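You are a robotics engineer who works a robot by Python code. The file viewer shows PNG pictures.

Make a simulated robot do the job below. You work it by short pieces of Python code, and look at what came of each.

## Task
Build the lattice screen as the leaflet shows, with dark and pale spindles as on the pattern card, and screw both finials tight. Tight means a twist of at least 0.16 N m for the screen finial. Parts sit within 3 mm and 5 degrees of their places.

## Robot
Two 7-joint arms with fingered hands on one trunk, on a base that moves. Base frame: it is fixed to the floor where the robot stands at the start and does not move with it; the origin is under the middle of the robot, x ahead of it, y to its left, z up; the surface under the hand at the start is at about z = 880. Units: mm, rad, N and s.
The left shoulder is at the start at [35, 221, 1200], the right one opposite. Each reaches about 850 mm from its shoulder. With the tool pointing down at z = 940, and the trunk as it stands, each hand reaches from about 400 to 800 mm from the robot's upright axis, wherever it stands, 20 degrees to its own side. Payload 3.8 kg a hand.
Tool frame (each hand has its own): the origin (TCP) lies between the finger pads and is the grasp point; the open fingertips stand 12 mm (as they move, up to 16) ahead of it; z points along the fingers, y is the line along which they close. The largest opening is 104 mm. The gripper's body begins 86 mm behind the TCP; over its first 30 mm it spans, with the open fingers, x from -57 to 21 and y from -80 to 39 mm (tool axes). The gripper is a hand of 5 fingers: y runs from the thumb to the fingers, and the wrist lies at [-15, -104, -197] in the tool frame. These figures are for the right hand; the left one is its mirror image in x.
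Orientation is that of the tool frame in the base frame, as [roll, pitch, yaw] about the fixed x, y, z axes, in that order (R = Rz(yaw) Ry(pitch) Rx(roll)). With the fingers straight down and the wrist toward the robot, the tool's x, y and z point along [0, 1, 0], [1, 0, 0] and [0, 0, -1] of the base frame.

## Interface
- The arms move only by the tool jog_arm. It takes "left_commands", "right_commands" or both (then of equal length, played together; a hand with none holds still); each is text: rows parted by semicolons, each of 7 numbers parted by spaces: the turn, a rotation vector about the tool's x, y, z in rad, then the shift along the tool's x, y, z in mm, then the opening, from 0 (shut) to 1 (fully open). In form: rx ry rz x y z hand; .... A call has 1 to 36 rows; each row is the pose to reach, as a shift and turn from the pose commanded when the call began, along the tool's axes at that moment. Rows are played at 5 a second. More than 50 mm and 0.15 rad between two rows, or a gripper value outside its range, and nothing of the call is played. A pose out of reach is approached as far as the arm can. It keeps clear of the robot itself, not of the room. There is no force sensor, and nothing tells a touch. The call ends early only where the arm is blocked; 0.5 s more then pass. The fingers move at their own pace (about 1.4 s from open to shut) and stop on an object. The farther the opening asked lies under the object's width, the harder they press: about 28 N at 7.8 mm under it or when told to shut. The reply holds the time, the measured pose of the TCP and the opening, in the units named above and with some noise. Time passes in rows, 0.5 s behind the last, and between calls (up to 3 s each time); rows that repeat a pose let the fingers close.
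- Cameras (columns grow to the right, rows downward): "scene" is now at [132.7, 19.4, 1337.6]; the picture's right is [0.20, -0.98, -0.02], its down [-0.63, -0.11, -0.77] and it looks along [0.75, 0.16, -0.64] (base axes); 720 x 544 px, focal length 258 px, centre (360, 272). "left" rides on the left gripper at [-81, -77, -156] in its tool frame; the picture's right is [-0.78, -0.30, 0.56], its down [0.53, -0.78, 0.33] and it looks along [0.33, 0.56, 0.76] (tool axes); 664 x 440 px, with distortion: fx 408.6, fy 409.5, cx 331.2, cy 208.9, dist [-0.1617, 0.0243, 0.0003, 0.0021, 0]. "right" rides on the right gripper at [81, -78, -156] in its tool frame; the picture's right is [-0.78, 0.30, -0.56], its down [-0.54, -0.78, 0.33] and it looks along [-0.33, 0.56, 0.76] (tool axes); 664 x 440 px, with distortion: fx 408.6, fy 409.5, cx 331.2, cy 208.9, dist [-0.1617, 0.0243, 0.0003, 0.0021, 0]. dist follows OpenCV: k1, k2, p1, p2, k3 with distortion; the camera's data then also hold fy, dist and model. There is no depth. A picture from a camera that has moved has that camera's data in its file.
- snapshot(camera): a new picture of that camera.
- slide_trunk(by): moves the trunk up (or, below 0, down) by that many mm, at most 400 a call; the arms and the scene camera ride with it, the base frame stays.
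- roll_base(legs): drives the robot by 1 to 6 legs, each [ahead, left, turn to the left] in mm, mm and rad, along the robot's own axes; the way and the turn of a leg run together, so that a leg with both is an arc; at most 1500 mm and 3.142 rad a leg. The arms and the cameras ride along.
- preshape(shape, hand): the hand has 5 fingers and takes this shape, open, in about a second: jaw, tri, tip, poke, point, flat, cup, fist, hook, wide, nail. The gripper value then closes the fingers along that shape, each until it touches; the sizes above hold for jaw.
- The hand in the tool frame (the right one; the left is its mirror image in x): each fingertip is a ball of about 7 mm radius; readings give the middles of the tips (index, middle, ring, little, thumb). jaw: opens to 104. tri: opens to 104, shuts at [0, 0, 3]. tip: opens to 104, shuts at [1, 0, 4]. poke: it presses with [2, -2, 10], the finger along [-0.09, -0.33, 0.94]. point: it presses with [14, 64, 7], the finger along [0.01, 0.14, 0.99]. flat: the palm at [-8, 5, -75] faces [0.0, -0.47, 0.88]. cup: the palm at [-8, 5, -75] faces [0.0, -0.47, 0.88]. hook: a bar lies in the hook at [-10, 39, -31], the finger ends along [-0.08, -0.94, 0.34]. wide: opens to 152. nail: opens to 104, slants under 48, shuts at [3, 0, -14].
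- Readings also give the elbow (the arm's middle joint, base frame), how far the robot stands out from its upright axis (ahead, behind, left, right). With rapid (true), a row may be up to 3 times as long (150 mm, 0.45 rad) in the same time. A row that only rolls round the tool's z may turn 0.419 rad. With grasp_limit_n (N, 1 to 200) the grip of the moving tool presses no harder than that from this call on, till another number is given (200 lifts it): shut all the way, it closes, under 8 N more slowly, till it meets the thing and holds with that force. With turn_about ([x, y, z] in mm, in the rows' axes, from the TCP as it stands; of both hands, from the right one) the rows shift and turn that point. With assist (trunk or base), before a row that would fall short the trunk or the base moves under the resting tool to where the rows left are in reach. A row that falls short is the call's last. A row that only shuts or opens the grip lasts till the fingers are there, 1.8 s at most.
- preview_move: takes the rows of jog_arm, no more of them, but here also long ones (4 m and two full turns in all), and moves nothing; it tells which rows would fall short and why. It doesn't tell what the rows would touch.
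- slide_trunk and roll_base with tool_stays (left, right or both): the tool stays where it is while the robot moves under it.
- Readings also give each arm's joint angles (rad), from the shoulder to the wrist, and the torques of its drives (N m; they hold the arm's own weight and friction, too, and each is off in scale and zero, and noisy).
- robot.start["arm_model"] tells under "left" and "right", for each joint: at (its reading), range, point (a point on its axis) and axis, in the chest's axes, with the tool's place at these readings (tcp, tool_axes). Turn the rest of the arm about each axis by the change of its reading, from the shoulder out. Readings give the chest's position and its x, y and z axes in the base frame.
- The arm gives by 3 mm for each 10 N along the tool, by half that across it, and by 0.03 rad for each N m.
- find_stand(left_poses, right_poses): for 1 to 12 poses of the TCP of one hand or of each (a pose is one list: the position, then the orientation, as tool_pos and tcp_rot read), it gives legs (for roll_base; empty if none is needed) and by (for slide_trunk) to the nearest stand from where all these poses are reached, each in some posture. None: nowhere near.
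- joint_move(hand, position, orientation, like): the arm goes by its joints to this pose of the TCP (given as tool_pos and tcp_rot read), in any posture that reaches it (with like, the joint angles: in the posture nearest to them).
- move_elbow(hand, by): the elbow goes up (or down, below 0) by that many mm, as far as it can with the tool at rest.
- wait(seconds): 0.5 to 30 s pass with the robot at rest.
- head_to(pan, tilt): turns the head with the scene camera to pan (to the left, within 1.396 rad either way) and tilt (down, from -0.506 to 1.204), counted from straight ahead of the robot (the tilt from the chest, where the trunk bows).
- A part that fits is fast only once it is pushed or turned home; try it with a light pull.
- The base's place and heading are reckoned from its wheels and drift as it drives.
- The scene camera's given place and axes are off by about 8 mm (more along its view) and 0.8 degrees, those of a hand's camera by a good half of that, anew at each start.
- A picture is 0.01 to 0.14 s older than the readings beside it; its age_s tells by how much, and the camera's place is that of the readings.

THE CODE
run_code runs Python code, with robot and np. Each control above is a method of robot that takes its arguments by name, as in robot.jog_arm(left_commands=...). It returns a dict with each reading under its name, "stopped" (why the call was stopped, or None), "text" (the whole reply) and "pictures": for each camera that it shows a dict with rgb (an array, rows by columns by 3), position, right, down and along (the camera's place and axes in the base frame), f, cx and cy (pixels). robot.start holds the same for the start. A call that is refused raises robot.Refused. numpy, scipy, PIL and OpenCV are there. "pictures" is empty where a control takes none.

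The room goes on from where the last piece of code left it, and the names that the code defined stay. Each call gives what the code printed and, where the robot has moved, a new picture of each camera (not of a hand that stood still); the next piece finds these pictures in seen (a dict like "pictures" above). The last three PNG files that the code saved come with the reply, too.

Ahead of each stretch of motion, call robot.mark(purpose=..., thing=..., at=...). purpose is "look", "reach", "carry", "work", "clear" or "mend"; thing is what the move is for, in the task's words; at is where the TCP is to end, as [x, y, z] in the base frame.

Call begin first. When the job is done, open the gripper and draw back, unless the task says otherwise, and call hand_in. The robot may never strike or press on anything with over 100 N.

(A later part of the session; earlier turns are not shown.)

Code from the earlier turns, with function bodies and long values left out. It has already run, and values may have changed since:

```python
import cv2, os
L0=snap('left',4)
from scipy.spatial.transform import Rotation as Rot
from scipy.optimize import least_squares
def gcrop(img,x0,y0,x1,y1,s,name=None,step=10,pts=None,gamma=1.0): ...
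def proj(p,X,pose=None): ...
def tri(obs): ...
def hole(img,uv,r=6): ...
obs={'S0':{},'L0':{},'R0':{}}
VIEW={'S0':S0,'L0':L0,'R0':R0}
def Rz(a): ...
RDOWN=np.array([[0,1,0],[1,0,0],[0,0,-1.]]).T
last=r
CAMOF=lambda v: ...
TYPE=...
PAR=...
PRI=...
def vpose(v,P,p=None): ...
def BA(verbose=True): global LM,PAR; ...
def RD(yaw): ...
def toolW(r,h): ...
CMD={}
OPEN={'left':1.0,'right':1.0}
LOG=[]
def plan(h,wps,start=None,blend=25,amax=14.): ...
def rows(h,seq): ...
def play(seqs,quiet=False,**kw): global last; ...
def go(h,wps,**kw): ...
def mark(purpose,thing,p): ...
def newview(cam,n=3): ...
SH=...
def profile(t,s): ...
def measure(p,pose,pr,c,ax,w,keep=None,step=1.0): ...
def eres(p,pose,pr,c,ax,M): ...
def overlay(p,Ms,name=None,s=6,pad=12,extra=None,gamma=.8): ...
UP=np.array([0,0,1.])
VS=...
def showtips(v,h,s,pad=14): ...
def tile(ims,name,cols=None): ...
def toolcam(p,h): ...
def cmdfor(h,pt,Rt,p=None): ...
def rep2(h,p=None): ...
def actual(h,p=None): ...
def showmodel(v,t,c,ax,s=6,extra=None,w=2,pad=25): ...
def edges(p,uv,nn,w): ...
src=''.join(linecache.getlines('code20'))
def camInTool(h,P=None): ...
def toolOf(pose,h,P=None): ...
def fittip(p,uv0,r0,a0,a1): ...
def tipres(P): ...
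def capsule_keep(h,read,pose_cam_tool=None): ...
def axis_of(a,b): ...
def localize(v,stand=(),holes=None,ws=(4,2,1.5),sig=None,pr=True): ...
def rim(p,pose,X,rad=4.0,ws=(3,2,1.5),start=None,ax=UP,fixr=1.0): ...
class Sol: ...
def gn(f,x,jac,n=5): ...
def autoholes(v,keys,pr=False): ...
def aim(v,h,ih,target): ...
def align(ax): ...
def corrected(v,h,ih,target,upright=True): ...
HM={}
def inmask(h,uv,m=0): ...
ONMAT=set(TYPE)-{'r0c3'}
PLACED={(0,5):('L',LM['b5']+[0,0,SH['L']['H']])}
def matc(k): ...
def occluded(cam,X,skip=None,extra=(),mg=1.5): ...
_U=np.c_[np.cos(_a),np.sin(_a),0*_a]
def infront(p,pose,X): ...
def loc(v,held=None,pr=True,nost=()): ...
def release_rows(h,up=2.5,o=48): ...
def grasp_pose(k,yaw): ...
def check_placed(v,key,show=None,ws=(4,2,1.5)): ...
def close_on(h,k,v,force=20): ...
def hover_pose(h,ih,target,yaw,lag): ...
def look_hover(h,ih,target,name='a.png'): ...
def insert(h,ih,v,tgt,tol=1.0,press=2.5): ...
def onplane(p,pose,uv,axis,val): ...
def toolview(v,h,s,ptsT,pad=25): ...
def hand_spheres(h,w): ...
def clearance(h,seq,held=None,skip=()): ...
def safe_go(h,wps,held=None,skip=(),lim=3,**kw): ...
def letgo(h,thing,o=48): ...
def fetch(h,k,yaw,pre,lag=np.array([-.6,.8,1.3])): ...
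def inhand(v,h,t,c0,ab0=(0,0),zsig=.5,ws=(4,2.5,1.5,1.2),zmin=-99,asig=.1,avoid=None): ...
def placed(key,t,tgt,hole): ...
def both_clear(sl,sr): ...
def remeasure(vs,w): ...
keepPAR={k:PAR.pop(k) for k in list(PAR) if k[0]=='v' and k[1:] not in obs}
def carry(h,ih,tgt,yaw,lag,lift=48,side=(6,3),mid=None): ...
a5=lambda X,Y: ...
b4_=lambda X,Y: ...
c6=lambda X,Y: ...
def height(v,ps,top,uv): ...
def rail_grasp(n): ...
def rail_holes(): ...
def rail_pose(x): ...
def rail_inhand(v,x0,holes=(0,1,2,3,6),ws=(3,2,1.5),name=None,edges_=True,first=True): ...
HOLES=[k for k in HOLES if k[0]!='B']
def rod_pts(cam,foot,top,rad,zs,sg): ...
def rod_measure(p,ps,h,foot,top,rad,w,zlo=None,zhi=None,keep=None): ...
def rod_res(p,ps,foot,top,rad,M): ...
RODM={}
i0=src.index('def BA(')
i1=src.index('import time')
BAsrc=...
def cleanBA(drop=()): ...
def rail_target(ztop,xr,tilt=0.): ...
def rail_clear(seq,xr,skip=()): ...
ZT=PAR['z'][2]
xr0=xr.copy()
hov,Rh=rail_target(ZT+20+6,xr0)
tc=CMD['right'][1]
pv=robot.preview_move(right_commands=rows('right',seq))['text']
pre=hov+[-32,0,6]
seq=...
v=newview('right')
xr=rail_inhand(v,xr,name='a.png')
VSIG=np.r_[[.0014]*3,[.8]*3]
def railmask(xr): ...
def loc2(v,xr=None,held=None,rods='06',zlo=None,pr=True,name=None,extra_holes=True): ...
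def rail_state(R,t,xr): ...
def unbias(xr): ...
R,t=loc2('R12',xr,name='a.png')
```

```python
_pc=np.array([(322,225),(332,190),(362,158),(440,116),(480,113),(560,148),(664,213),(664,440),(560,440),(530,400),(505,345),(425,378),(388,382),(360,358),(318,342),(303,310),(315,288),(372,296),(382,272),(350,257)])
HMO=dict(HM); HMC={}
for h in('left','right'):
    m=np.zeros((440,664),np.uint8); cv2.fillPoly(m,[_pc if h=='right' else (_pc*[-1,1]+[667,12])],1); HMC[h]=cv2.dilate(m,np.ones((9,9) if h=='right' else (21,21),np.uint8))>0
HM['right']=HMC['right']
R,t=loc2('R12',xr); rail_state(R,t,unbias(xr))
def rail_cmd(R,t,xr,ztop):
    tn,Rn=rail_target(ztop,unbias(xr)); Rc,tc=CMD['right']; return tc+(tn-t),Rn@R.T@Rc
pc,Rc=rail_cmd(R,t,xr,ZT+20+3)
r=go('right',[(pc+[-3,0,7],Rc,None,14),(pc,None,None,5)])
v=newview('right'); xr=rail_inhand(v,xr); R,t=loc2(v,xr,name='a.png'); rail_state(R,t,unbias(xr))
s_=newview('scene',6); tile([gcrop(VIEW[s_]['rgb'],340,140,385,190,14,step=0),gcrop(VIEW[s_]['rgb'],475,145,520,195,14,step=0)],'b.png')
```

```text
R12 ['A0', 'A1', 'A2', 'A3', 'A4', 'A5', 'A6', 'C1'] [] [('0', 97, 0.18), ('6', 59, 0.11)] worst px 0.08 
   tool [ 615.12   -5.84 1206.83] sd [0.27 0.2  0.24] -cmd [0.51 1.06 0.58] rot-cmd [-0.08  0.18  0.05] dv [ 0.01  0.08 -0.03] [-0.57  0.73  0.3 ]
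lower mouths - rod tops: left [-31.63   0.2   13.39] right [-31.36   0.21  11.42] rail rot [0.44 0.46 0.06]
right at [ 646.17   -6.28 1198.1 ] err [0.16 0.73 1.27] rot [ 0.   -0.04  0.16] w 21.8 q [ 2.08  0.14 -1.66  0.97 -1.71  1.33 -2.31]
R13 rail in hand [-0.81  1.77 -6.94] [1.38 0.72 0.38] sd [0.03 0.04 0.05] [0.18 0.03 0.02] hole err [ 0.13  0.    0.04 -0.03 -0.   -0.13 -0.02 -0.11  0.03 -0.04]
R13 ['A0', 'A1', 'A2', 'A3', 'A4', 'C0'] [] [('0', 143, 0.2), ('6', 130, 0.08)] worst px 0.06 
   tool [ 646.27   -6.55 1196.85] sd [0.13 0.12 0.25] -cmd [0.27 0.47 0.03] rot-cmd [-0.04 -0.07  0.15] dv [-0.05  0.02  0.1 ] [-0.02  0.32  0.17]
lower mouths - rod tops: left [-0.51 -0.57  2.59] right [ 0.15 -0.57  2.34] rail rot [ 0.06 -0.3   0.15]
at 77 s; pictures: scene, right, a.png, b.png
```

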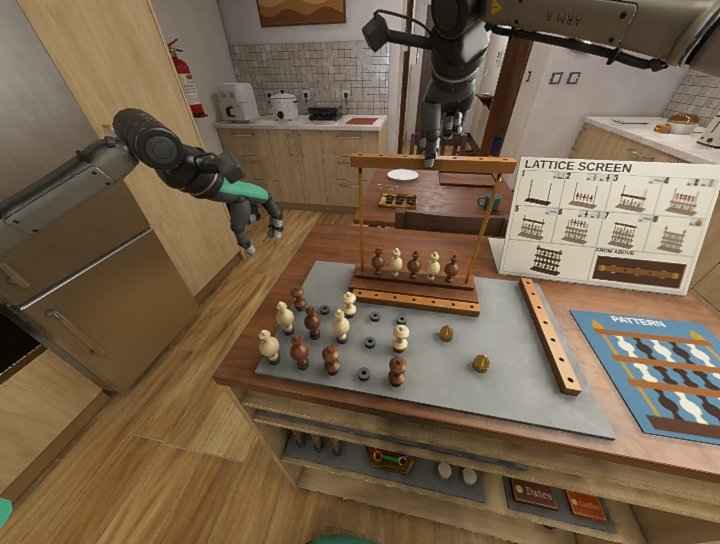

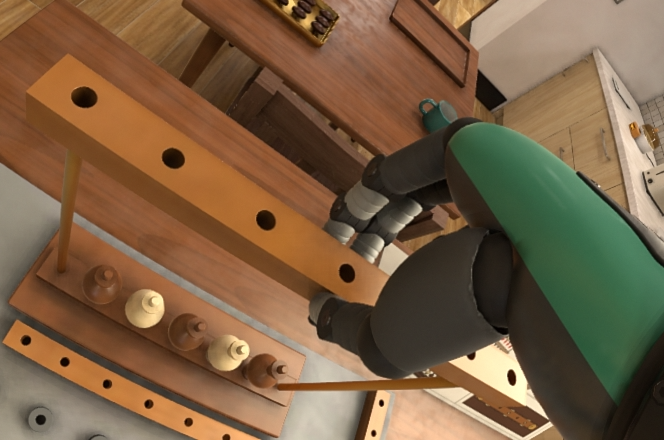

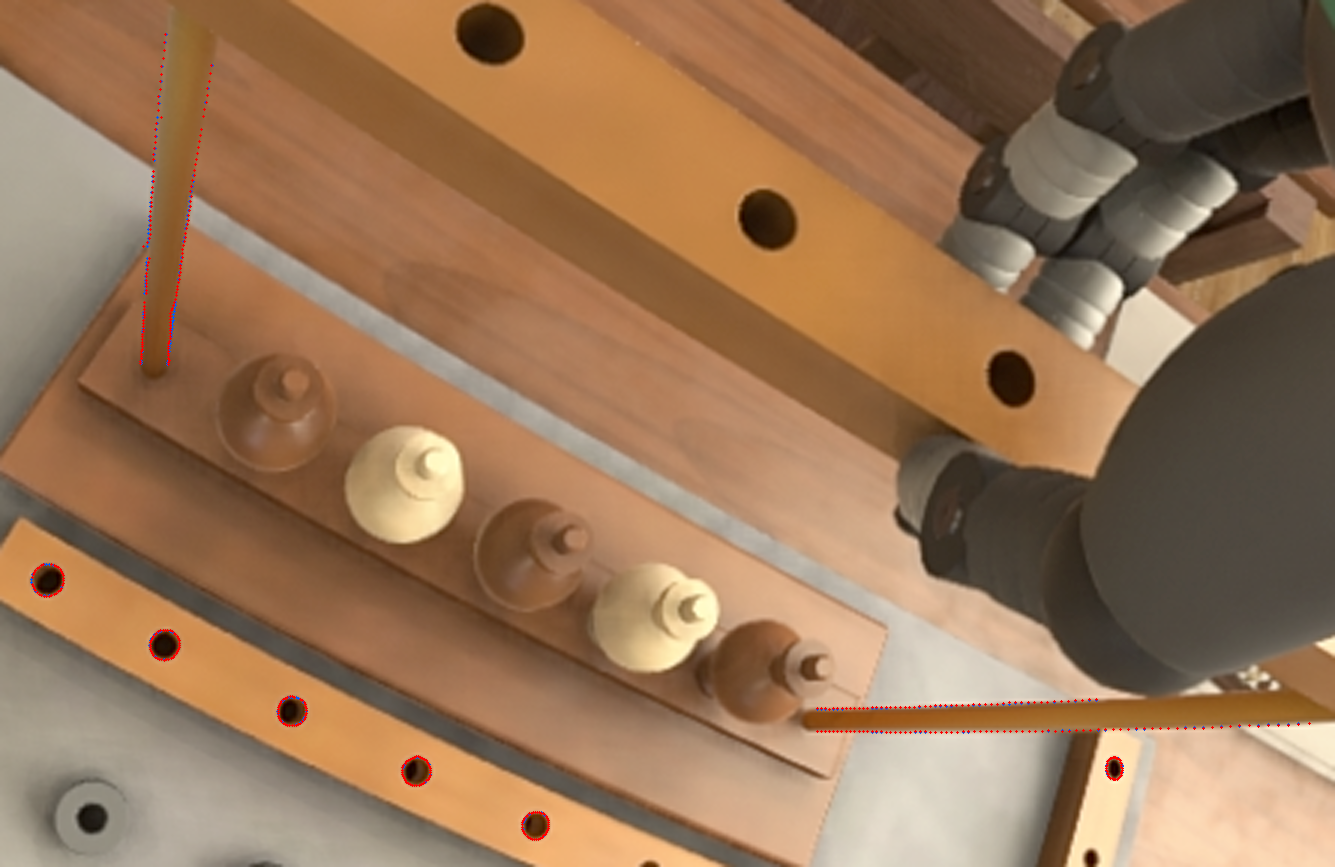

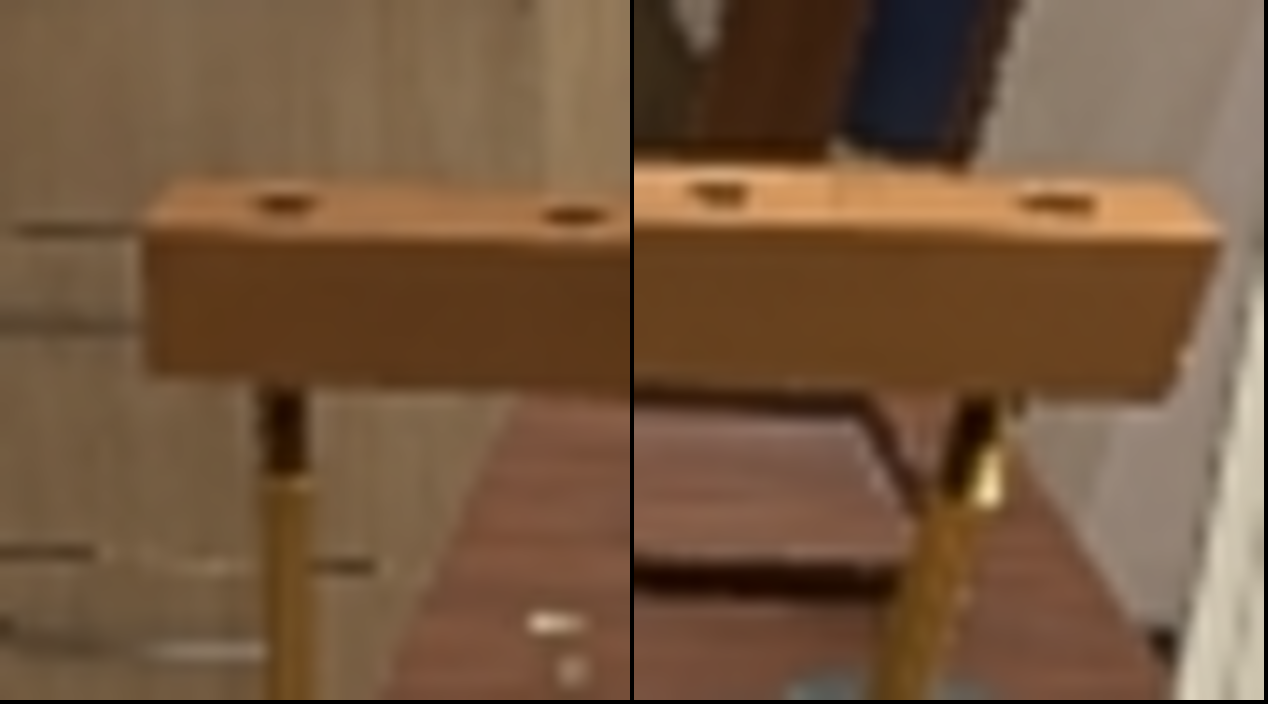

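```python
pc,Rc=rail_cmd(R,t,xr,ZT+20+2)
r=play({'right':[(pc+[0,0,dz],Rc,0) for dz in (0,-2,-4.5,-8,-12)]})
v=newview('right'); xr=rail_inhand(v,xr); R,t=loc2(v,xr); rail_state(R,t,unbias(xr))
```

```text
right at [ 644.49   -7.03 1184.9 ] err [-1.76 -0.61  0.53] rot [0.06 0.18 0.18] w 21.8 q [ 2.06  0.15 -1.67  0.99 -1.71  1.32 -2.29]
R14 rail in hand [-0.82  1.78 -6.96] [1.25 0.85 0.5 ] sd [0.03 0.04 0.05] [0.17 0.03 0.02] hole err [ 0.09  0.01  0.09 -0.06 -0.02 -0.16  0.   -0.12  0.03 -0.04]
R14 ['A0', 'A1', 'A2', 'A3', 'A4', 'C0', 'C1'] [] [('0', 137, 0.2), ('6', 120, 0.09)] worst px 0.1 
   tool [ 645.86   -6.07 1183.96] sd [0.13 0.12 0.23] -cmd [-0.39  0.36 -0.41] rot-cmd [-0.06  0.07  0.24] dv [ 0.03 -0.01  0.04] [0.85 0.19 0.74]
lower mouths - rod tops: left [ -0.58  -0.08 -10.18] right [ -0.69  -0.08 -10.67] rail rot [ 0.11  0.01 -0.02]
at 78 s; pictures: scene, right
```

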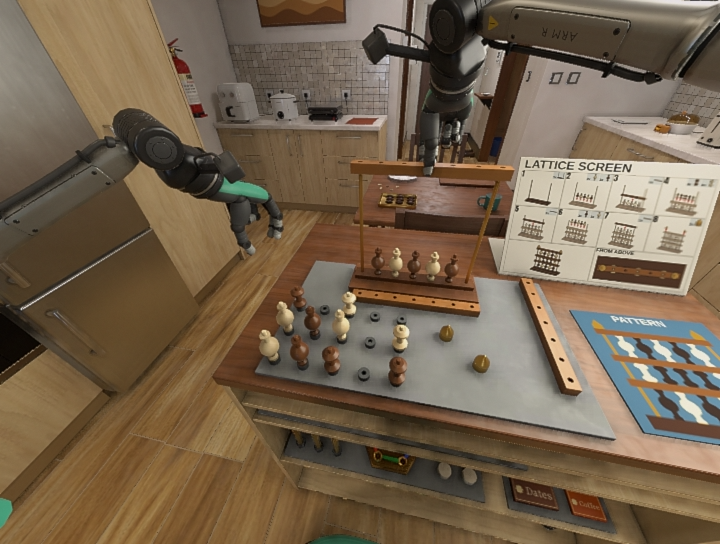

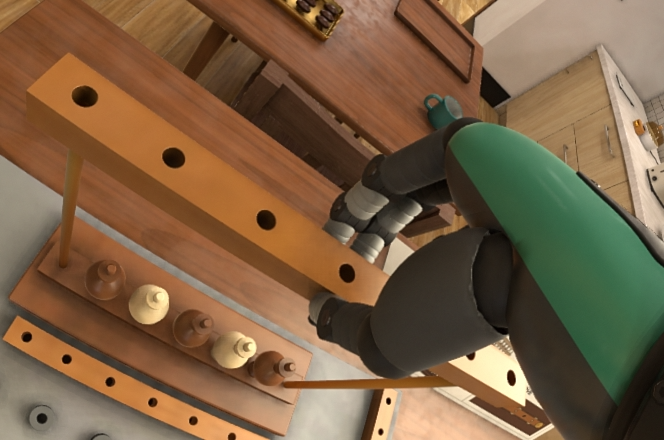

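```python
for key in sorted(PLACED): check_placed(v,key,ws=(2,1.5))
ZSH=PAR['z'][1]+2*SH['L']['H']; print(ZSH)
pc,Rc=rail_cmd(R,t,xr,ZSH+9.2+3+20); tc=CMD['right'][1]
seq=plan('right',[(np.r_[pc[:2],tc[2]-14],Rc,None,7),(pc+[0,0,15],None,None,18),(pc,None,None,8)]); print(len(seq),pc); clearance('right',seq)
r=play({'right':seq})
v=newview('right'); xr=rail_inhand(v,xr); R,t=loc2(v,xr,name='a.png'); B,rot=rail_state(R,t,unbias(xr)); print(B[:,2]-ZSH)
```

```text
(0, 1) foot off [-0.45 -0.69  0.02] lean [0.45 0.23] top off [ 0.17 -0.37] n 144
(0, 2) foot off [-0.14  0.82  0.11] lean [ 0.49 -0.71] top off [ 0.52 -0.16] n 145
(0, 3) foot off [ 0.04 -0.52  0.05] lean [0.22 0.  ] top off [ 0.34 -0.52] n 154
(0, 4) foot off [ 0.02 -0.01  0.12] lean [-0.19  0.18] top off [-0.25  0.25] n 166
(0, 5) foot off [ 0.28  0.76 -0.09] lean [ 0.42 -0.67] top off [ 0.85 -0.16] n 187
989.247596581922
13 [ 646.88   -6.32 1014.86]
clear [((0, 3), 15.8), ((0, 2), 31.0), ((0, 4), 31.8), ('b0', 60.9)]
right at [ 648.94   -6.6  1143.8 ] err [  2.05  -0.27 128.94] rot [-2.22 -3.26  0.61] w 8.9 q [ 2.02  0.2  -1.72  1.12 -1.82  1.25 -2.19]
STOPPED stopped in row 8 (right hand): the arm was blocked; the commanded pose is now the measured one
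clock: 80.4
left_tool_pos: [481.6, 312.6, 1076.6]
left_tcp_rot: [-3.139, -0.001, 1.678]
left_grip_width: 48.0
left_shape: tri
left_fingertips: [[-8.3, 30.9, 3.8], [8.7, 30.6, 4.1], [25.7, -7.2, -55.9], [36.0, -7.8, -62.5], [-0.2, -32.2, 3.4]]
left_joint angles: [1.152, 1.215, -0.754, 1.909, 1.295, -1.333, 0.344]
left_joint torques: [11.99, 4.37, 8.09, -0.26, 0.01, 0.67, -0.08]
left_elbow: [72.3, 364.2, 1156.9]
right_tool_pos: [710.2, 83.3, 1143.8]
right_tcp_rot: [3.068, 0.053, 1.948]
right_grip_width: 8.9
right_shape: tri
right_fingertips: [[8.6, 7.4, 2.1], [-9.0, 4.2, 0.6], [-25.1, -4.7, -65.9], [-36.3, -5.2, -70.3], [1.3, -3.0, -0.1]]
right_joint angles: [2.023, 0.195, -1.724, 1.122, -1.82, 1.246, -2.19]
right_joint torques: [18.39, 3.32, 6.52, -2.4, -0.34, -0.58, 0.24]
right_elbow: [479.1, -269.7, 1294.7]
right joints allow a turn about the tool's z of: [0.873, -0.524]
trunk travel left (down, up): [-273.0, 184.0]
robot x, y, heading: [102.2, -143.0, 0.358]
stands out: [696.0, 361.0, 563.0, 358.0]
chest position: [98.5, -146.7, 1200.6]
chest axes: [[0.932, 0.3512, -0.0897], [-0.3526, 0.9358, -0.0002], [0.0839, 0.0319, 0.996]]
head pan, tilt: [0.201, 0.611]
stopped in row 8 (right hand): the arm was blocked; the commanded pose is now the measured one
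Traceback (most recent call last):
  File "code57", line 6, in <module>
    r=play({'right':seq})
  File "code14", line 49, in play
    if r['stopped']: print(r['text']); raise RuntimeError('stopped')
                                       ^^^^^^^^^^^^^^^^^^^^^^^^^^^^^
RuntimeError: stopped
at 81 s; pictures: scene, right, left
```

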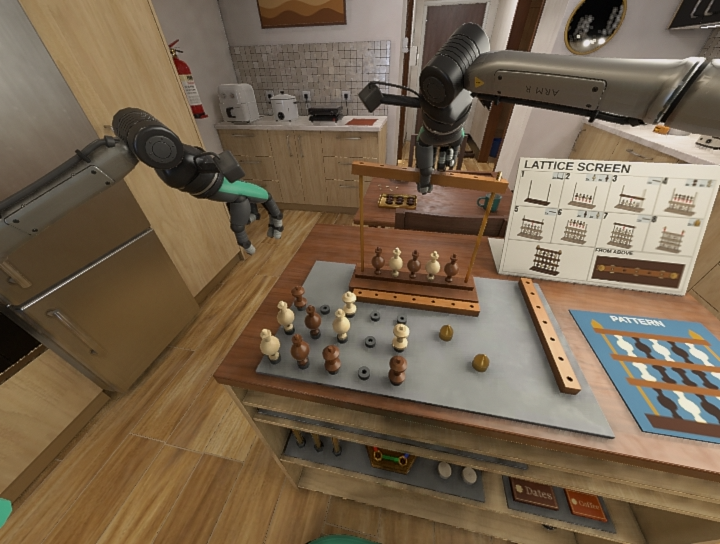

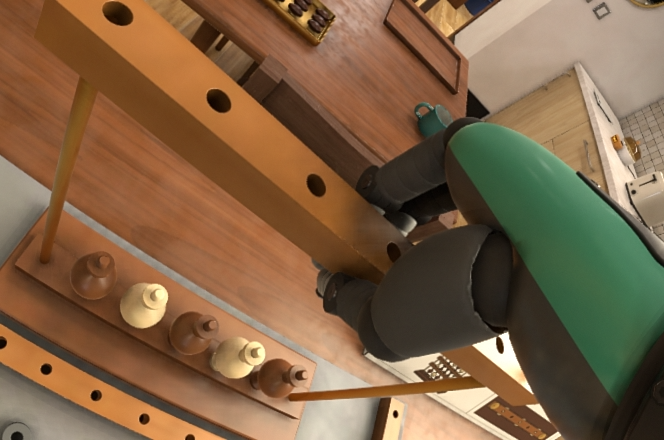

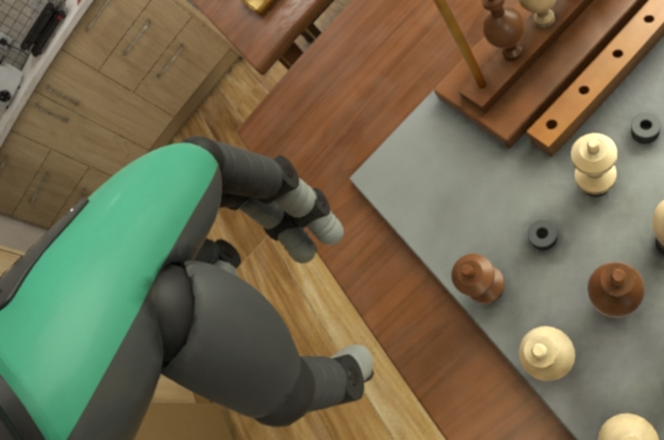

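```python
print(LOG[-2][1]['right_joint torques'],LOG[-1][1]['right_joint torques'])
CMD['right']=toolW(last,'right')
v=newview('right'); s_=newview('scene',6); vL=newview('left'); print(v,s_,vL)
p=VIEW[v]; cp=camInTool('right'); Hs=rail_holes()
ob={0:hole(p['rgb'],(118,13),17)[0],1:hole(p['rgb'],(219,100),17)[0],2:hole(p['rgb'],(315,185),15)[0]}
x=least_squares(lambda y:np.r_[np.concatenate([proj(p,rail_pose(y)[0]@Hs[k]+y[:3],cp)[0]-ob[k] for k in ob])/.2,y[3]/.05],np.r_[0,0,-35,0,0,0]).x; print(x[:3],np.degrees(x[3:]))
xr=rail_inhand(v,x,holes=(1,2),ws=(4,3,2,1.5),name='a.png')
R,t=loc2(v,xr); B,rot=rail_state(R,t,unbias(xr))
loc(vL)
tile([gcrop(VIEW[s_]['rgb'],340,140,520,215,9,step=0,gamma=.8)],'b.png')
```

```text
[22.94, 2.69, 8.67, -2.07, -0.76, -0.54, 0.07] [18.39, 3.32, 6.52, -2.4, -0.34, -0.58, 0.24]
R15 S7 L24
[ -2.96   5.23 -34.76] [-0.    7.24  1.35]
R15 rail in hand [ -3.08   5.44 -34.71] [5.79 6.94 1.26] sd [0.04 0.19 0.26] [0.14 0.23 0.18] hole err [ 0.13  0.08  0.02 -0.44]
R15 ['A1', 'A2', 'A3', 'C0'] [] [('0', 140, 0.25), ('6', 117, 0.36)] worst px 0.22 
   tool [ 646.26   -6.96 1142.95] sd [0.13 0.1  0.31] -cmd [-2.67 -0.36 -0.85] rot-cmd [ 0.16 -0.6   0.06] dv [0.27 0.34 0.23] [-1.22  2.07 -0.57]
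lower mouths - rod tops: left [  0.9   -0.47 -14.09] right [ -0.1    0.19 -32.34] rail rot [ 4.09  0.62 -0.2 ]
L24 ['A0', 'A1', 'A2', 'A3'] ['r0c0', 'r0c2', 'r1c0', 'r1c1'] worst px 0.07 
   tool [ 515.76  289.69 1076.6 ] -cmd [-4.24 -0.31  1.6 ] rot-cmd [ 0.   -0.11  0.15] dv [ 0.02  0.01 -0.01] [-0.87  0.59 -0.83]
at 81 s; pictures: a.png, b.png
```

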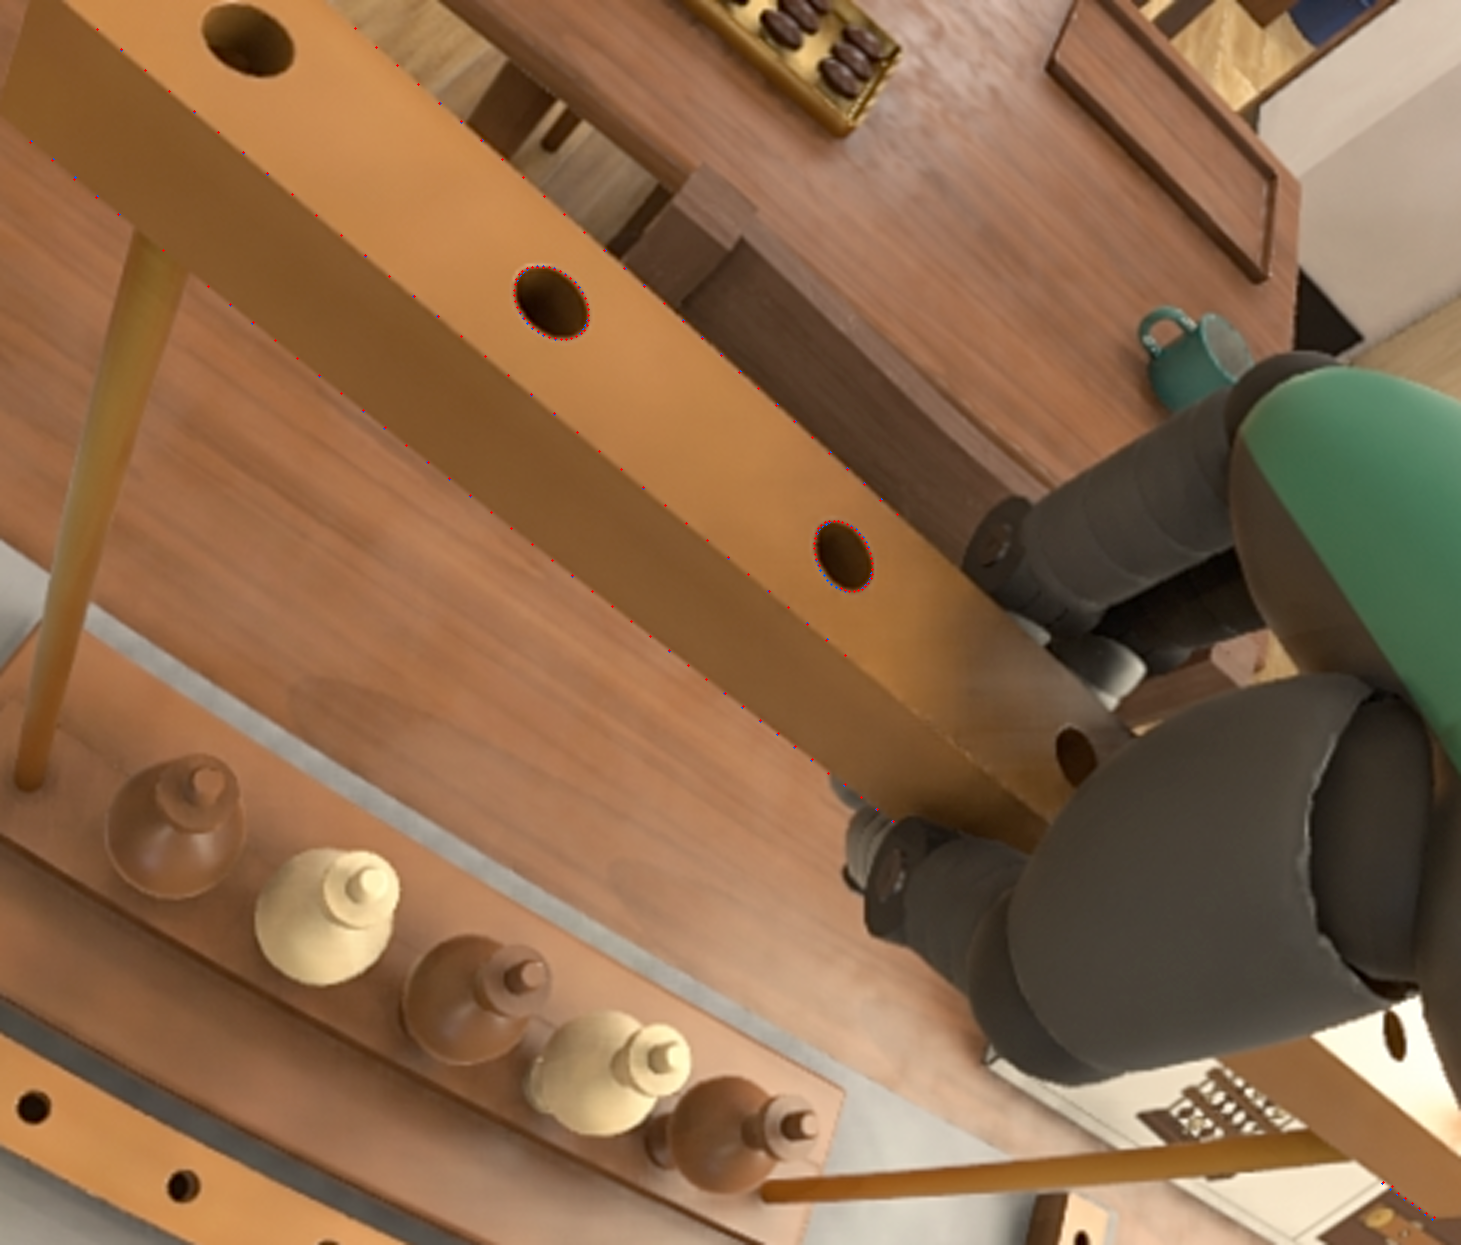

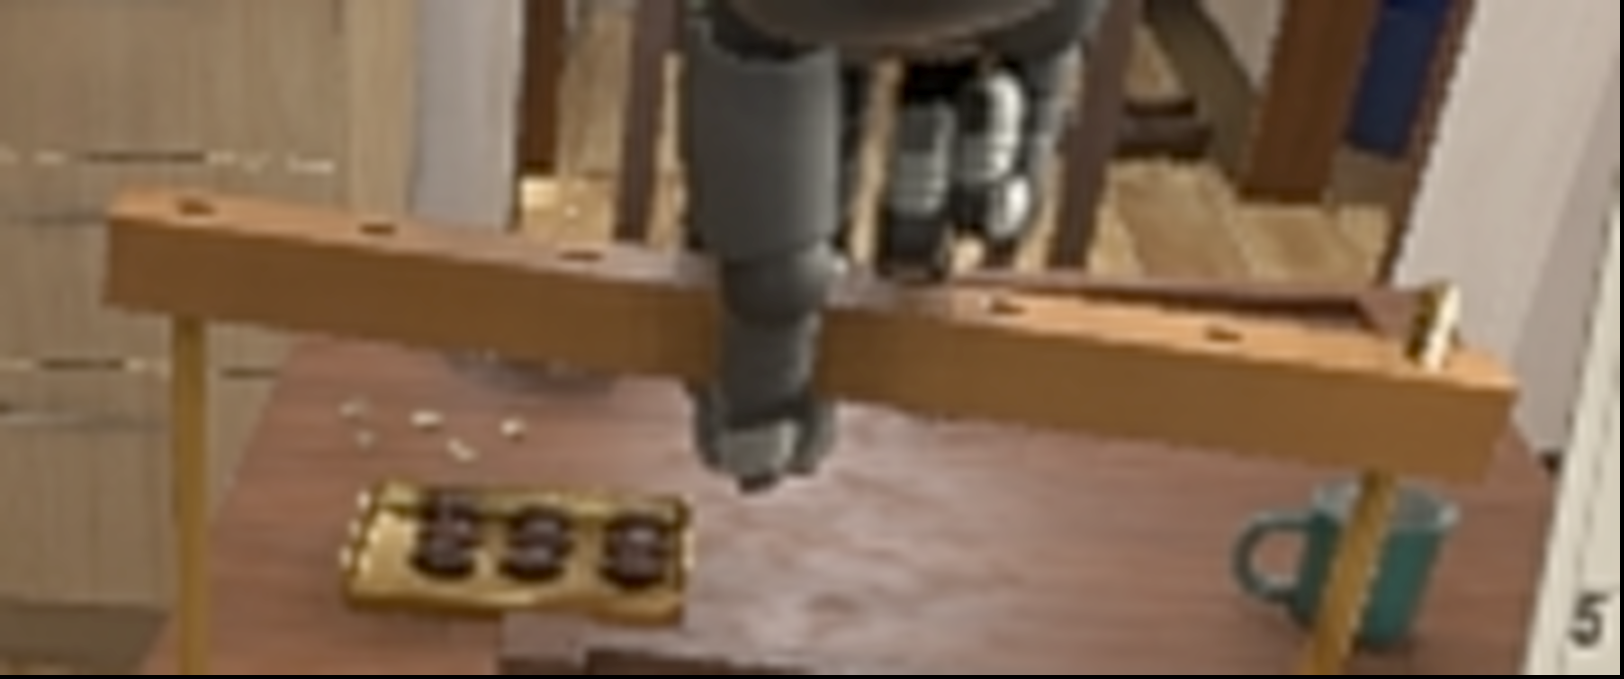

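```python
def basefit(vs,masks={},name=None):
    """shift, turn and lean of the base with its rods, with each view's pose free"""
    x=np.zeros(5+6*len(vs))
    def rods(x):
        out={}
        for i in '06':
            f=LM['b3']+Rz(x[2])@(LM['b'+i]-LM['b3'])+[x[0],x[1],0]; out[i]=(f,f+np.array([x[3],x[4],1])*(PAR['z'][2]-PAR['z'][1]))
        return out
    ps=lambda x,j,v:vpose(v,{'m'+v[0]:PAR['m'+v[0]],'v'+v:x[5+6*j:11+6*j]})
    for j,v in enumerate(vs): x[5+6*j:11+6*j]=PAR.get('v'+v,np.zeros(6))
    for w in (4,2.5,1.5):
        Ms=[]
        for j,v in enumerate(vs):
            rm=masks.get(v,lambda uv:np.zeros(len(uv),bool))
            for i,(f_,t_) in rods(x).items():
                M=rod_measure(VIEW[v],ps(x,j,v),CAMOF(v),f_,t_,3.9,w*(.6 if v[0]=='S' else 1),zhi=1135,keep=lambda X,uv:~rm(uv))
                if M: Ms.append((j,v,i,M))
        def f(x):
            rd=rods(x); r=[x[:2]/3,[x[2]/.02],x[3:5]/.01]
            for j,v in enumerate(vs):
                r.append(x[5+6*j:11+6*j]/VSIG); o=obs.get(v,{})
                if o: r.append(((proj(VIEW[v],np.array([LM[k] for k in o]),ps(x,j,v))-np.array(list(o.values())))/.13).ravel())
            for j,v,i,M in Ms:
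                e=rod_res(VIEW[v],ps(x,j,v),*rd[i],3.9,M); r.append(np.sign(e)*np.sqrt(np.log1p((e/.4)**2))*.4)
            return np.concatenate(r)
        s=least_squares(f,x,x_scale='jac',loss='soft_l1',f_scale=3); x=s.x
    sd=np.sqrt(np.diag(np.linalg.inv(s.jac.T@s.jac)))
    print(vs,'base shift',x[:2],'turn',np.degrees(x[2]).round(2),'lean',np.degrees(x[3:5]),'sd',sd[:2],np.degrees(sd[2:5]),[ (np.degrees(x[5+6*j:8+6*j]),x[8+6*j:11+6*j]) for j in range(len(vs))])
    return x
basefit(['R14','L23'],{'R14':railmask(np.r_[-.82,1.78,-6.96,.02,.015,.009])})
xb=basefit(['R15','L24'],{'R15':railmask(xr)})
autoholes('S7',['A0','A1','A2','A3','A4','A5','A6','C0','C1','C2','C3','C4','C5','C6']); autoholes('S6',['A0','A1','A2','A3','A4','A5','A6','C0','C1','C2','C3','C4','C5','C6'])
basefit(['S6']); basefit(['S7'])
tile([gcrop(VIEW[v]['rgb'],425,0,620,170,4,step=0) for v in ('L23','L24')],'a.png')
```

```text
['R14', 'L23'] base shift [0.43 0.44] turn -0.19 lean [-0.04  0.02] sd [0.35 0.47] [0.22 0.1  0.09] [(array([0.02, 0.01, 0.01]), array([0.63, 0.07, 0.84])), (array([-0.  , -0.01,  0.  ]), array([-0.07, -0.  ,  0.05]))]
['R15', 'L24'] base shift [0.48 0.14] turn 0.02 lean [ 0.4  -0.04] sd [0.17 0.15] [0.07 0.1  0.08] [(array([-0.03,  0.06,  0.06]), array([ 0.13, -0.23,  0.7 ])), (array([ 0.01, -0.  ,  0.01]), array([-0.64,  0.37, -0.64]))]
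['S6'] base shift [-2.71  1.66] turn -0.05 lean [-0.2   1.03] sd [1.14 0.72] [1.11 0.4  0.17] [(array([-0.19, -0.05, -1.42]), array([-1.02,  7.65,  2.12]))]
['S7'] base shift [-0.69  1.79] turn 0.16 lean [-0.18  1.18] sd [1.16 0.71] [1.11 0.41 0.16] [(array([-0.34, -0.07, -1.55]), array([-0.53,  7.69,  4.27]))]
at 81 s; pictures: a.png
```

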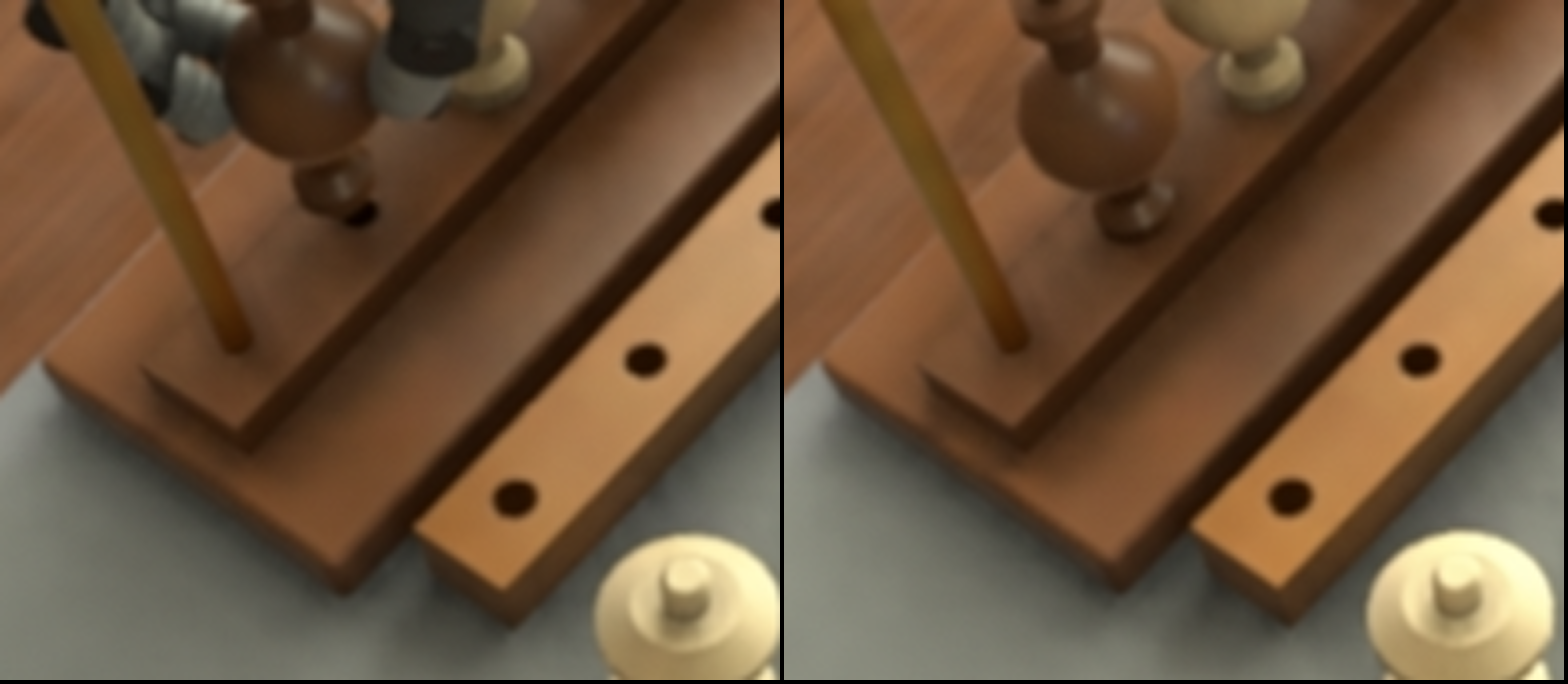

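```python
p=VIEW['R15']; cp=camInTool('right'); Rt,tt=rail_pose(xr); Hs=rail_holes(); a=np.linspace(0,6.28,50); U=np.c_[np.cos(a),np.sin(a),0*a]
im1=overlay(p,[dict(uv=proj(p,(Hs[0]+4.75*U)@Rt.T+tt,cp),m=proj(p,(Hs[0]+[0,0,5.9]+3.4*U)@Rt.T+tt,cp))],None,16,8,gamma=.5)
im2=gcrop(p['rgb'],95,0,142,36,16,step=0,gamma=.5)
tile([im1,im2],'a.png')
print(tri([(VIEW['R1'],(259.6,71.3),vpose('R1',PAR))]+[(VIEW['S1'],(340+1103/7-.5,160+168/7-.5),vpose('S1',PAR))]))
for v_,uv,i in(('R1',(240+240/14-.5,45+425/14-.5),'6'),('L0',(255+(985-634)/14-.5,45+352/14-.5),'0')):
    s=least_squares(lambda z:proj(VIEW[v_],np.r_[LM['t'+i][:2],z],vpose(v_,PAR))[0]-uv,[1168.]); print(v_,'end of the threaded tip',s.x-ZT,s.fun)
```

```text
(array([ 655.12, -136.92, 1163.49]), [array([0.3, 0.9]), array([-0.3, -0.2])])
R1 end of the threaded tip [-14.7] [-1.83 -1.31]
L0 end of the threaded tip [-15.57] [-0.89  1.01]
at 81 s; pictures: a.png
```

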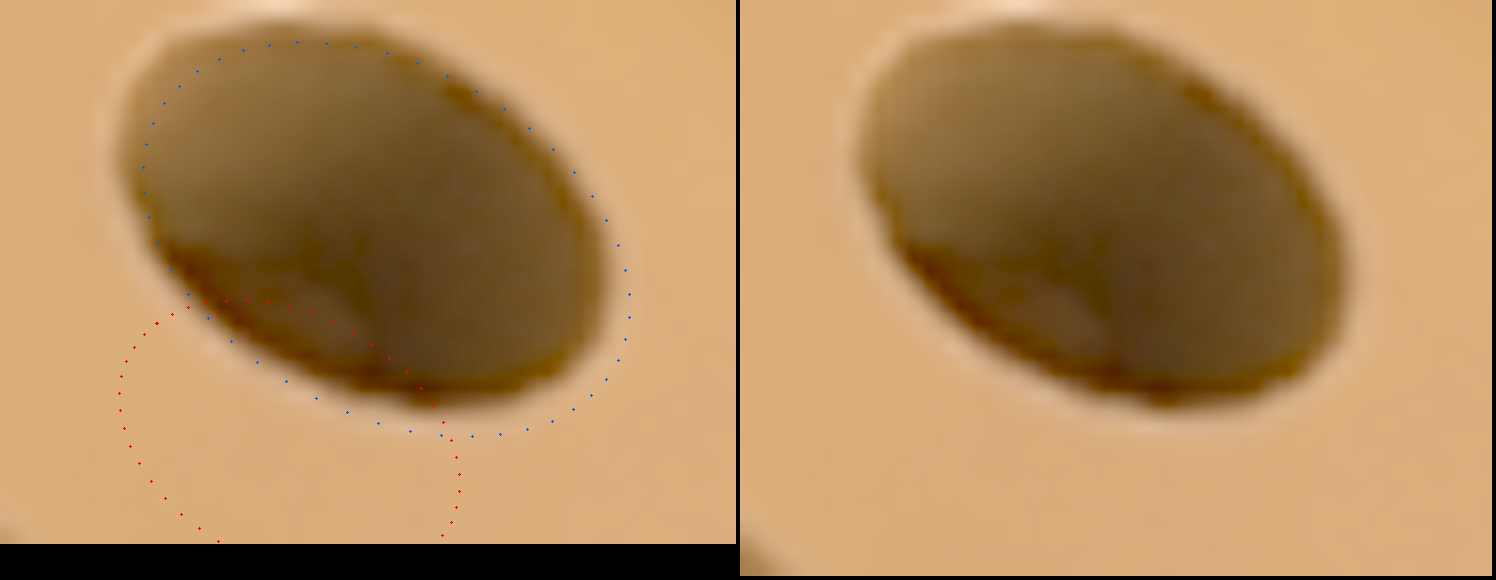

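```python
R,t=toolOf(vpose('R15',PAR),'right'); Rt,tt=rail_pose(unbias(xr)); top=R@tt+t; print('rail top middle',top)
Rc,tc=CMD['right']; Rg=Rz(PAR['b'][2]+np.pi/2)@Rot.from_euler('x',3,degrees=True).as_matrix()@RDOWN
gpos=np.r_[LM['b3'][:2],top[2]]+[0,-.7,0]-Rg@np.array([0,1.5,-7.])
mark('mend','first rail',gpos)
OPEN['right']=9/104
r=play({'right':[(tc,Rc,22/104),(tc+[0,0,1.5],Rc,36/104),(tc+[0,0,2.5],Rc,46/104),(tc+[0,0,2.5],Rc,46/104)]})
r=go('right',[(gpos,Rg,44,10)])
v=newview('right'); p=VIEW[v]
R,t=toolOf(vpose(v,PAR),'right'); Rr=Rz(PAR['b'][2]+np.pi/2)@Rot.from_euler('x',4.1,degrees=True).as_matrix()@RDOWN
xg=np.r_[(np.r_[LM['b3'][:2]+[0,-.7],top[2]]-t)@R,Rot.from_matrix(R.T@Rr).as_rotvec()]
xr=rail_inhand(v,xg,name='a.png'); R,t=loc2(v,xr); B,rot=rail_state(R,t,unbias(xr))
```

```text
rail top middle [ 648.79   -8.24 1178.11]
right at [ 649.13   -5.81 1145.6 ] err [ 0.19  0.78 -0.7 ] rot [ 1.26  0.53 -0.08] w 43.0 q [ 2.02  0.2  -1.72  1.12 -1.81  1.25 -2.19]
right at [ 649.1    -7.84 1167.1 ] err [ 2.43 -0.84 -4.02] rot [ 1.19  0.83 -0.05] w 42.6 q [ 2.02  0.2  -1.64  1.02 -1.7   1.28 -2.26]
R16 rail in hand [  0.65  -0.5  -11.53] [-0.04  0.2  -0.3 ] sd [0.03 0.05 0.08] [0.17 0.05 0.04] hole err [ 0.04  0.2  -0.16 -0.23  0.06 -0.33  0.59 -0.22 -0.43  1.95]
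R16 ['A0', 'A1', 'A2', 'A3', 'A4', 'C0'] [] [('0', 130, 0.23), ('6', 82, 0.1)] worst px 0.07 
   tool [ 648.59   -7.99 1166.79] sd [0.13 0.14 0.24] -cmd [ 1.92 -0.99 -4.33] rot-cmd [ 1.06  0.66 -0.08] dv [-0.01  0.05 -0.07] [0.11 0.58 0.65]
lower mouths - rod tops: left [ -0.43  -0.35 -13.48] right [  0.37   0.35 -32.48] rail rot [4.26 0.25 0.19]
at 84 s; pictures: scene, right, a.png
```

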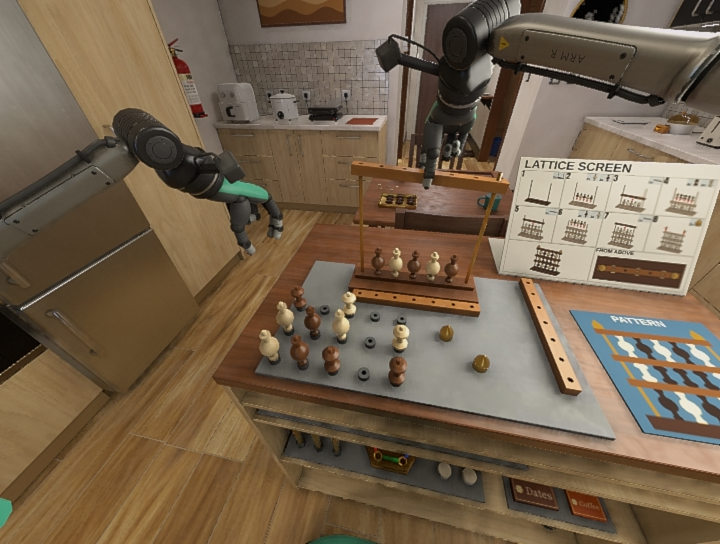

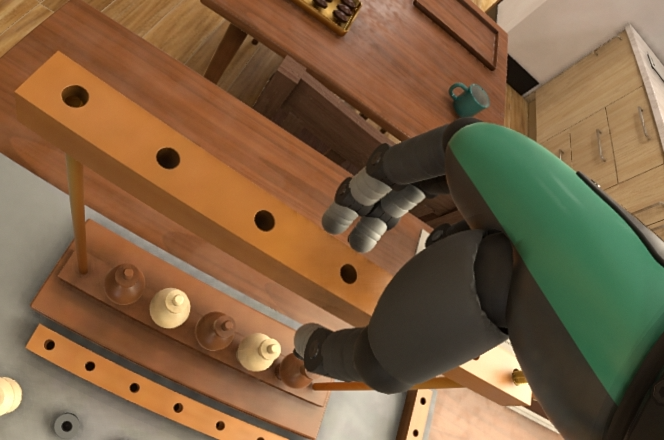

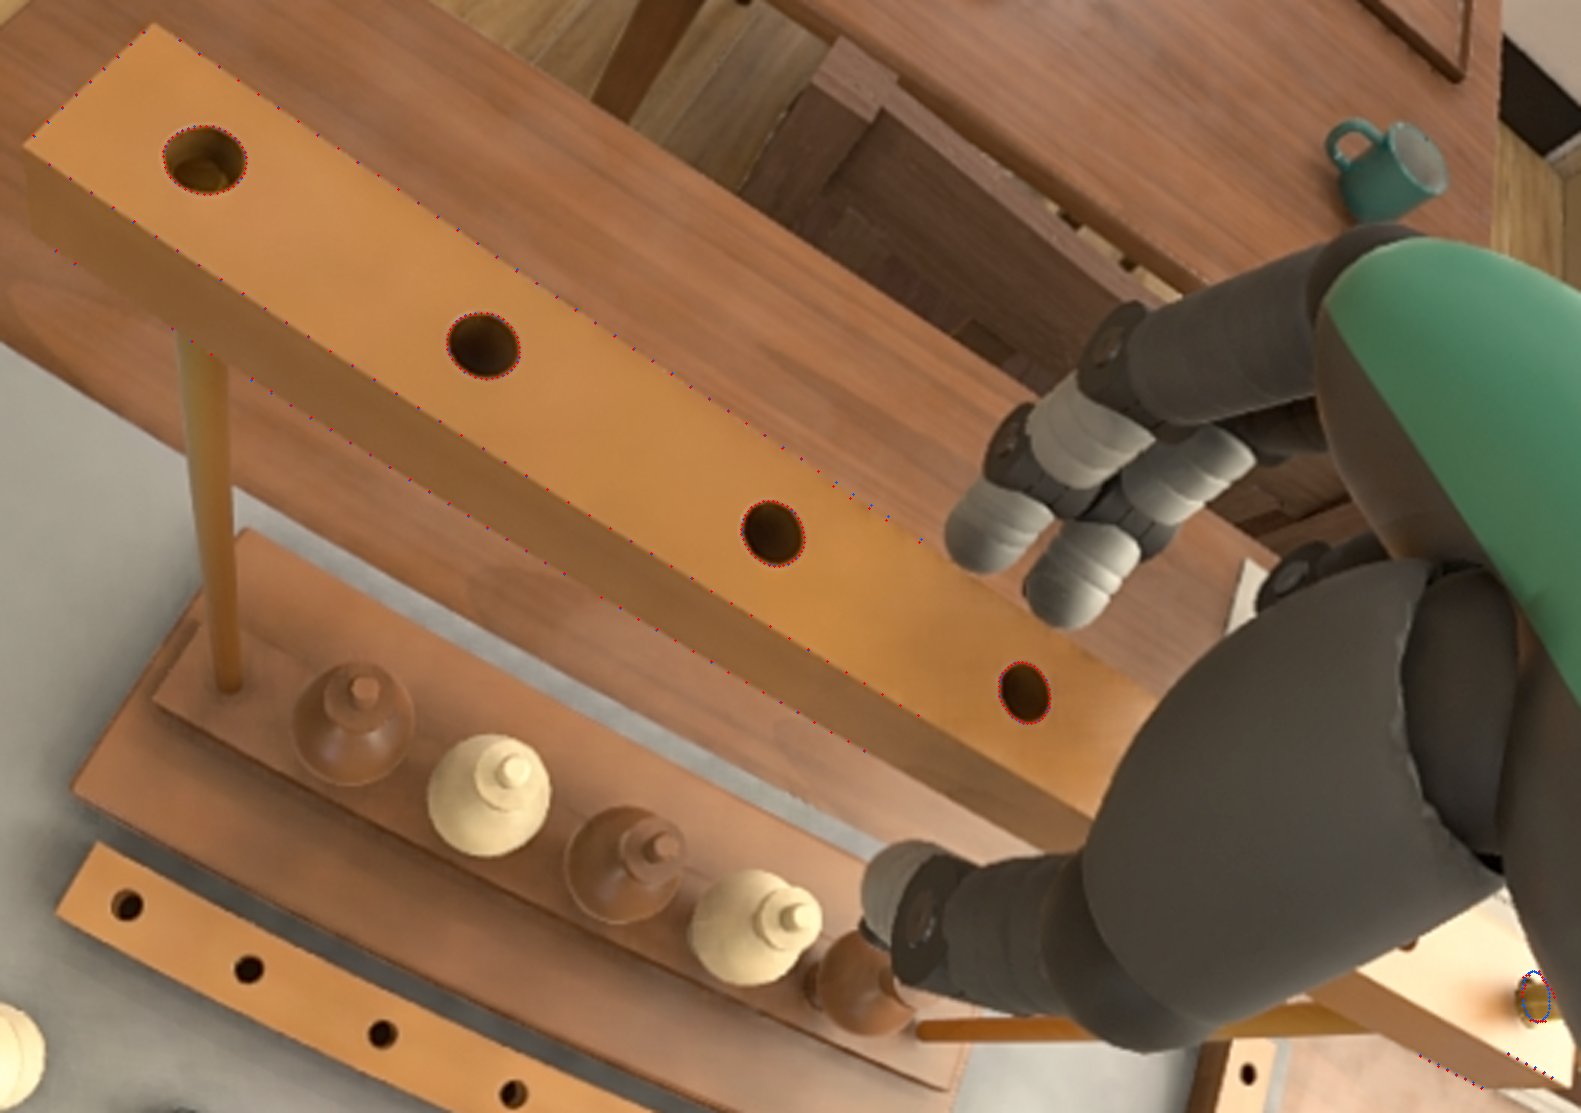

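```python
xr=rail_inhand(v,xr,holes=(0,1,2,3)); R,t=loc2(v,xr,pr=False); B,rot=rail_state(R,t,unbias(xr))
CMD['right']=(R,t.copy())   # the stop reset the command; take it from the measured pose
Rc,tc=CMD['right']; pn=tc+R@(xr[:3]-np.array([0,1.5,-5.5]))
r=play({'right':[(pn,Rc,42/104),(pn,Rc,36/104),(pn,Rc,30/104),(pn,Rc,0)]},grasp_limit_n=30); print(r['right_fingertips'])
def rail_look(name=None,holes=(0,1,2,3)):
    global xr,R,t,B,rot,v
    v=newview('right'); xr=rail_inhand(v,xr,holes=holes,name=name); R,t=loc2(v,xr); B,rot=rail_state(R,t,unbias(xr))
xr[:3]=[0,1.5,-5.5]; rail_look()
```

```text
R16 rail in hand [  0.56  -0.35 -10.93] [-0.08  0.62 -0.41] sd [0.03 0.07 0.12] [0.17 0.09 0.05] hole err [ 0.12  0.01  0.03 -0.1  -0.   -0.12  0.02 -0.12]
lower mouths - rod tops: left [ -0.53  -0.32 -13.13] right [  0.77   0.54 -34.03] rail rot [4.68 0.21 0.3 ]
right at [ 646.67   -7.76 1171.5 ] err [-0.14  0.04 -0.76] rot [ 0.07  0.06 -0.04] w 17.2 q [ 2.03  0.2  -1.64  1.02 -1.7   1.29 -2.26]
[[9.7, 16.6, 4.2], [-7.4, 16.8, 3.8], [-24.7, -7.2, -61.2], [-36.0, -8.8, -65.3], [1.0, -15.7, 2.4]]
R17 rail in hand [ 0.09  0.61 -6.67] [-0.13  0.44 -0.52] sd [0.03 0.07 0.13] [0.17 0.1  0.05] hole err [ 0.11  0.02  0.06 -0.08 -0.01 -0.16  0.03 -0.14]
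R17 ['A0', 'A1', 'A2', 'A3', 'A4', 'C0'] [] [('0', 134, 0.25), ('6', 101, 0.14)] worst px 0.13 
   tool [ 647.71   -7.74 1171.14] sd [0.13 0.14 0.24] -cmd [ 0.91  0.06 -1.12] rot-cmd [ 0.11 -0.05 -0.14] dv [0.05 0.15 0.06] [0.35 1.18 0.25]
lower mouths - rod tops: left [ -0.41  -0.28 -13.24] right [  0.77   0.55 -33.81] rail rot [4.61 0.09 0.27]
at 87 s; pictures: scene, right
```

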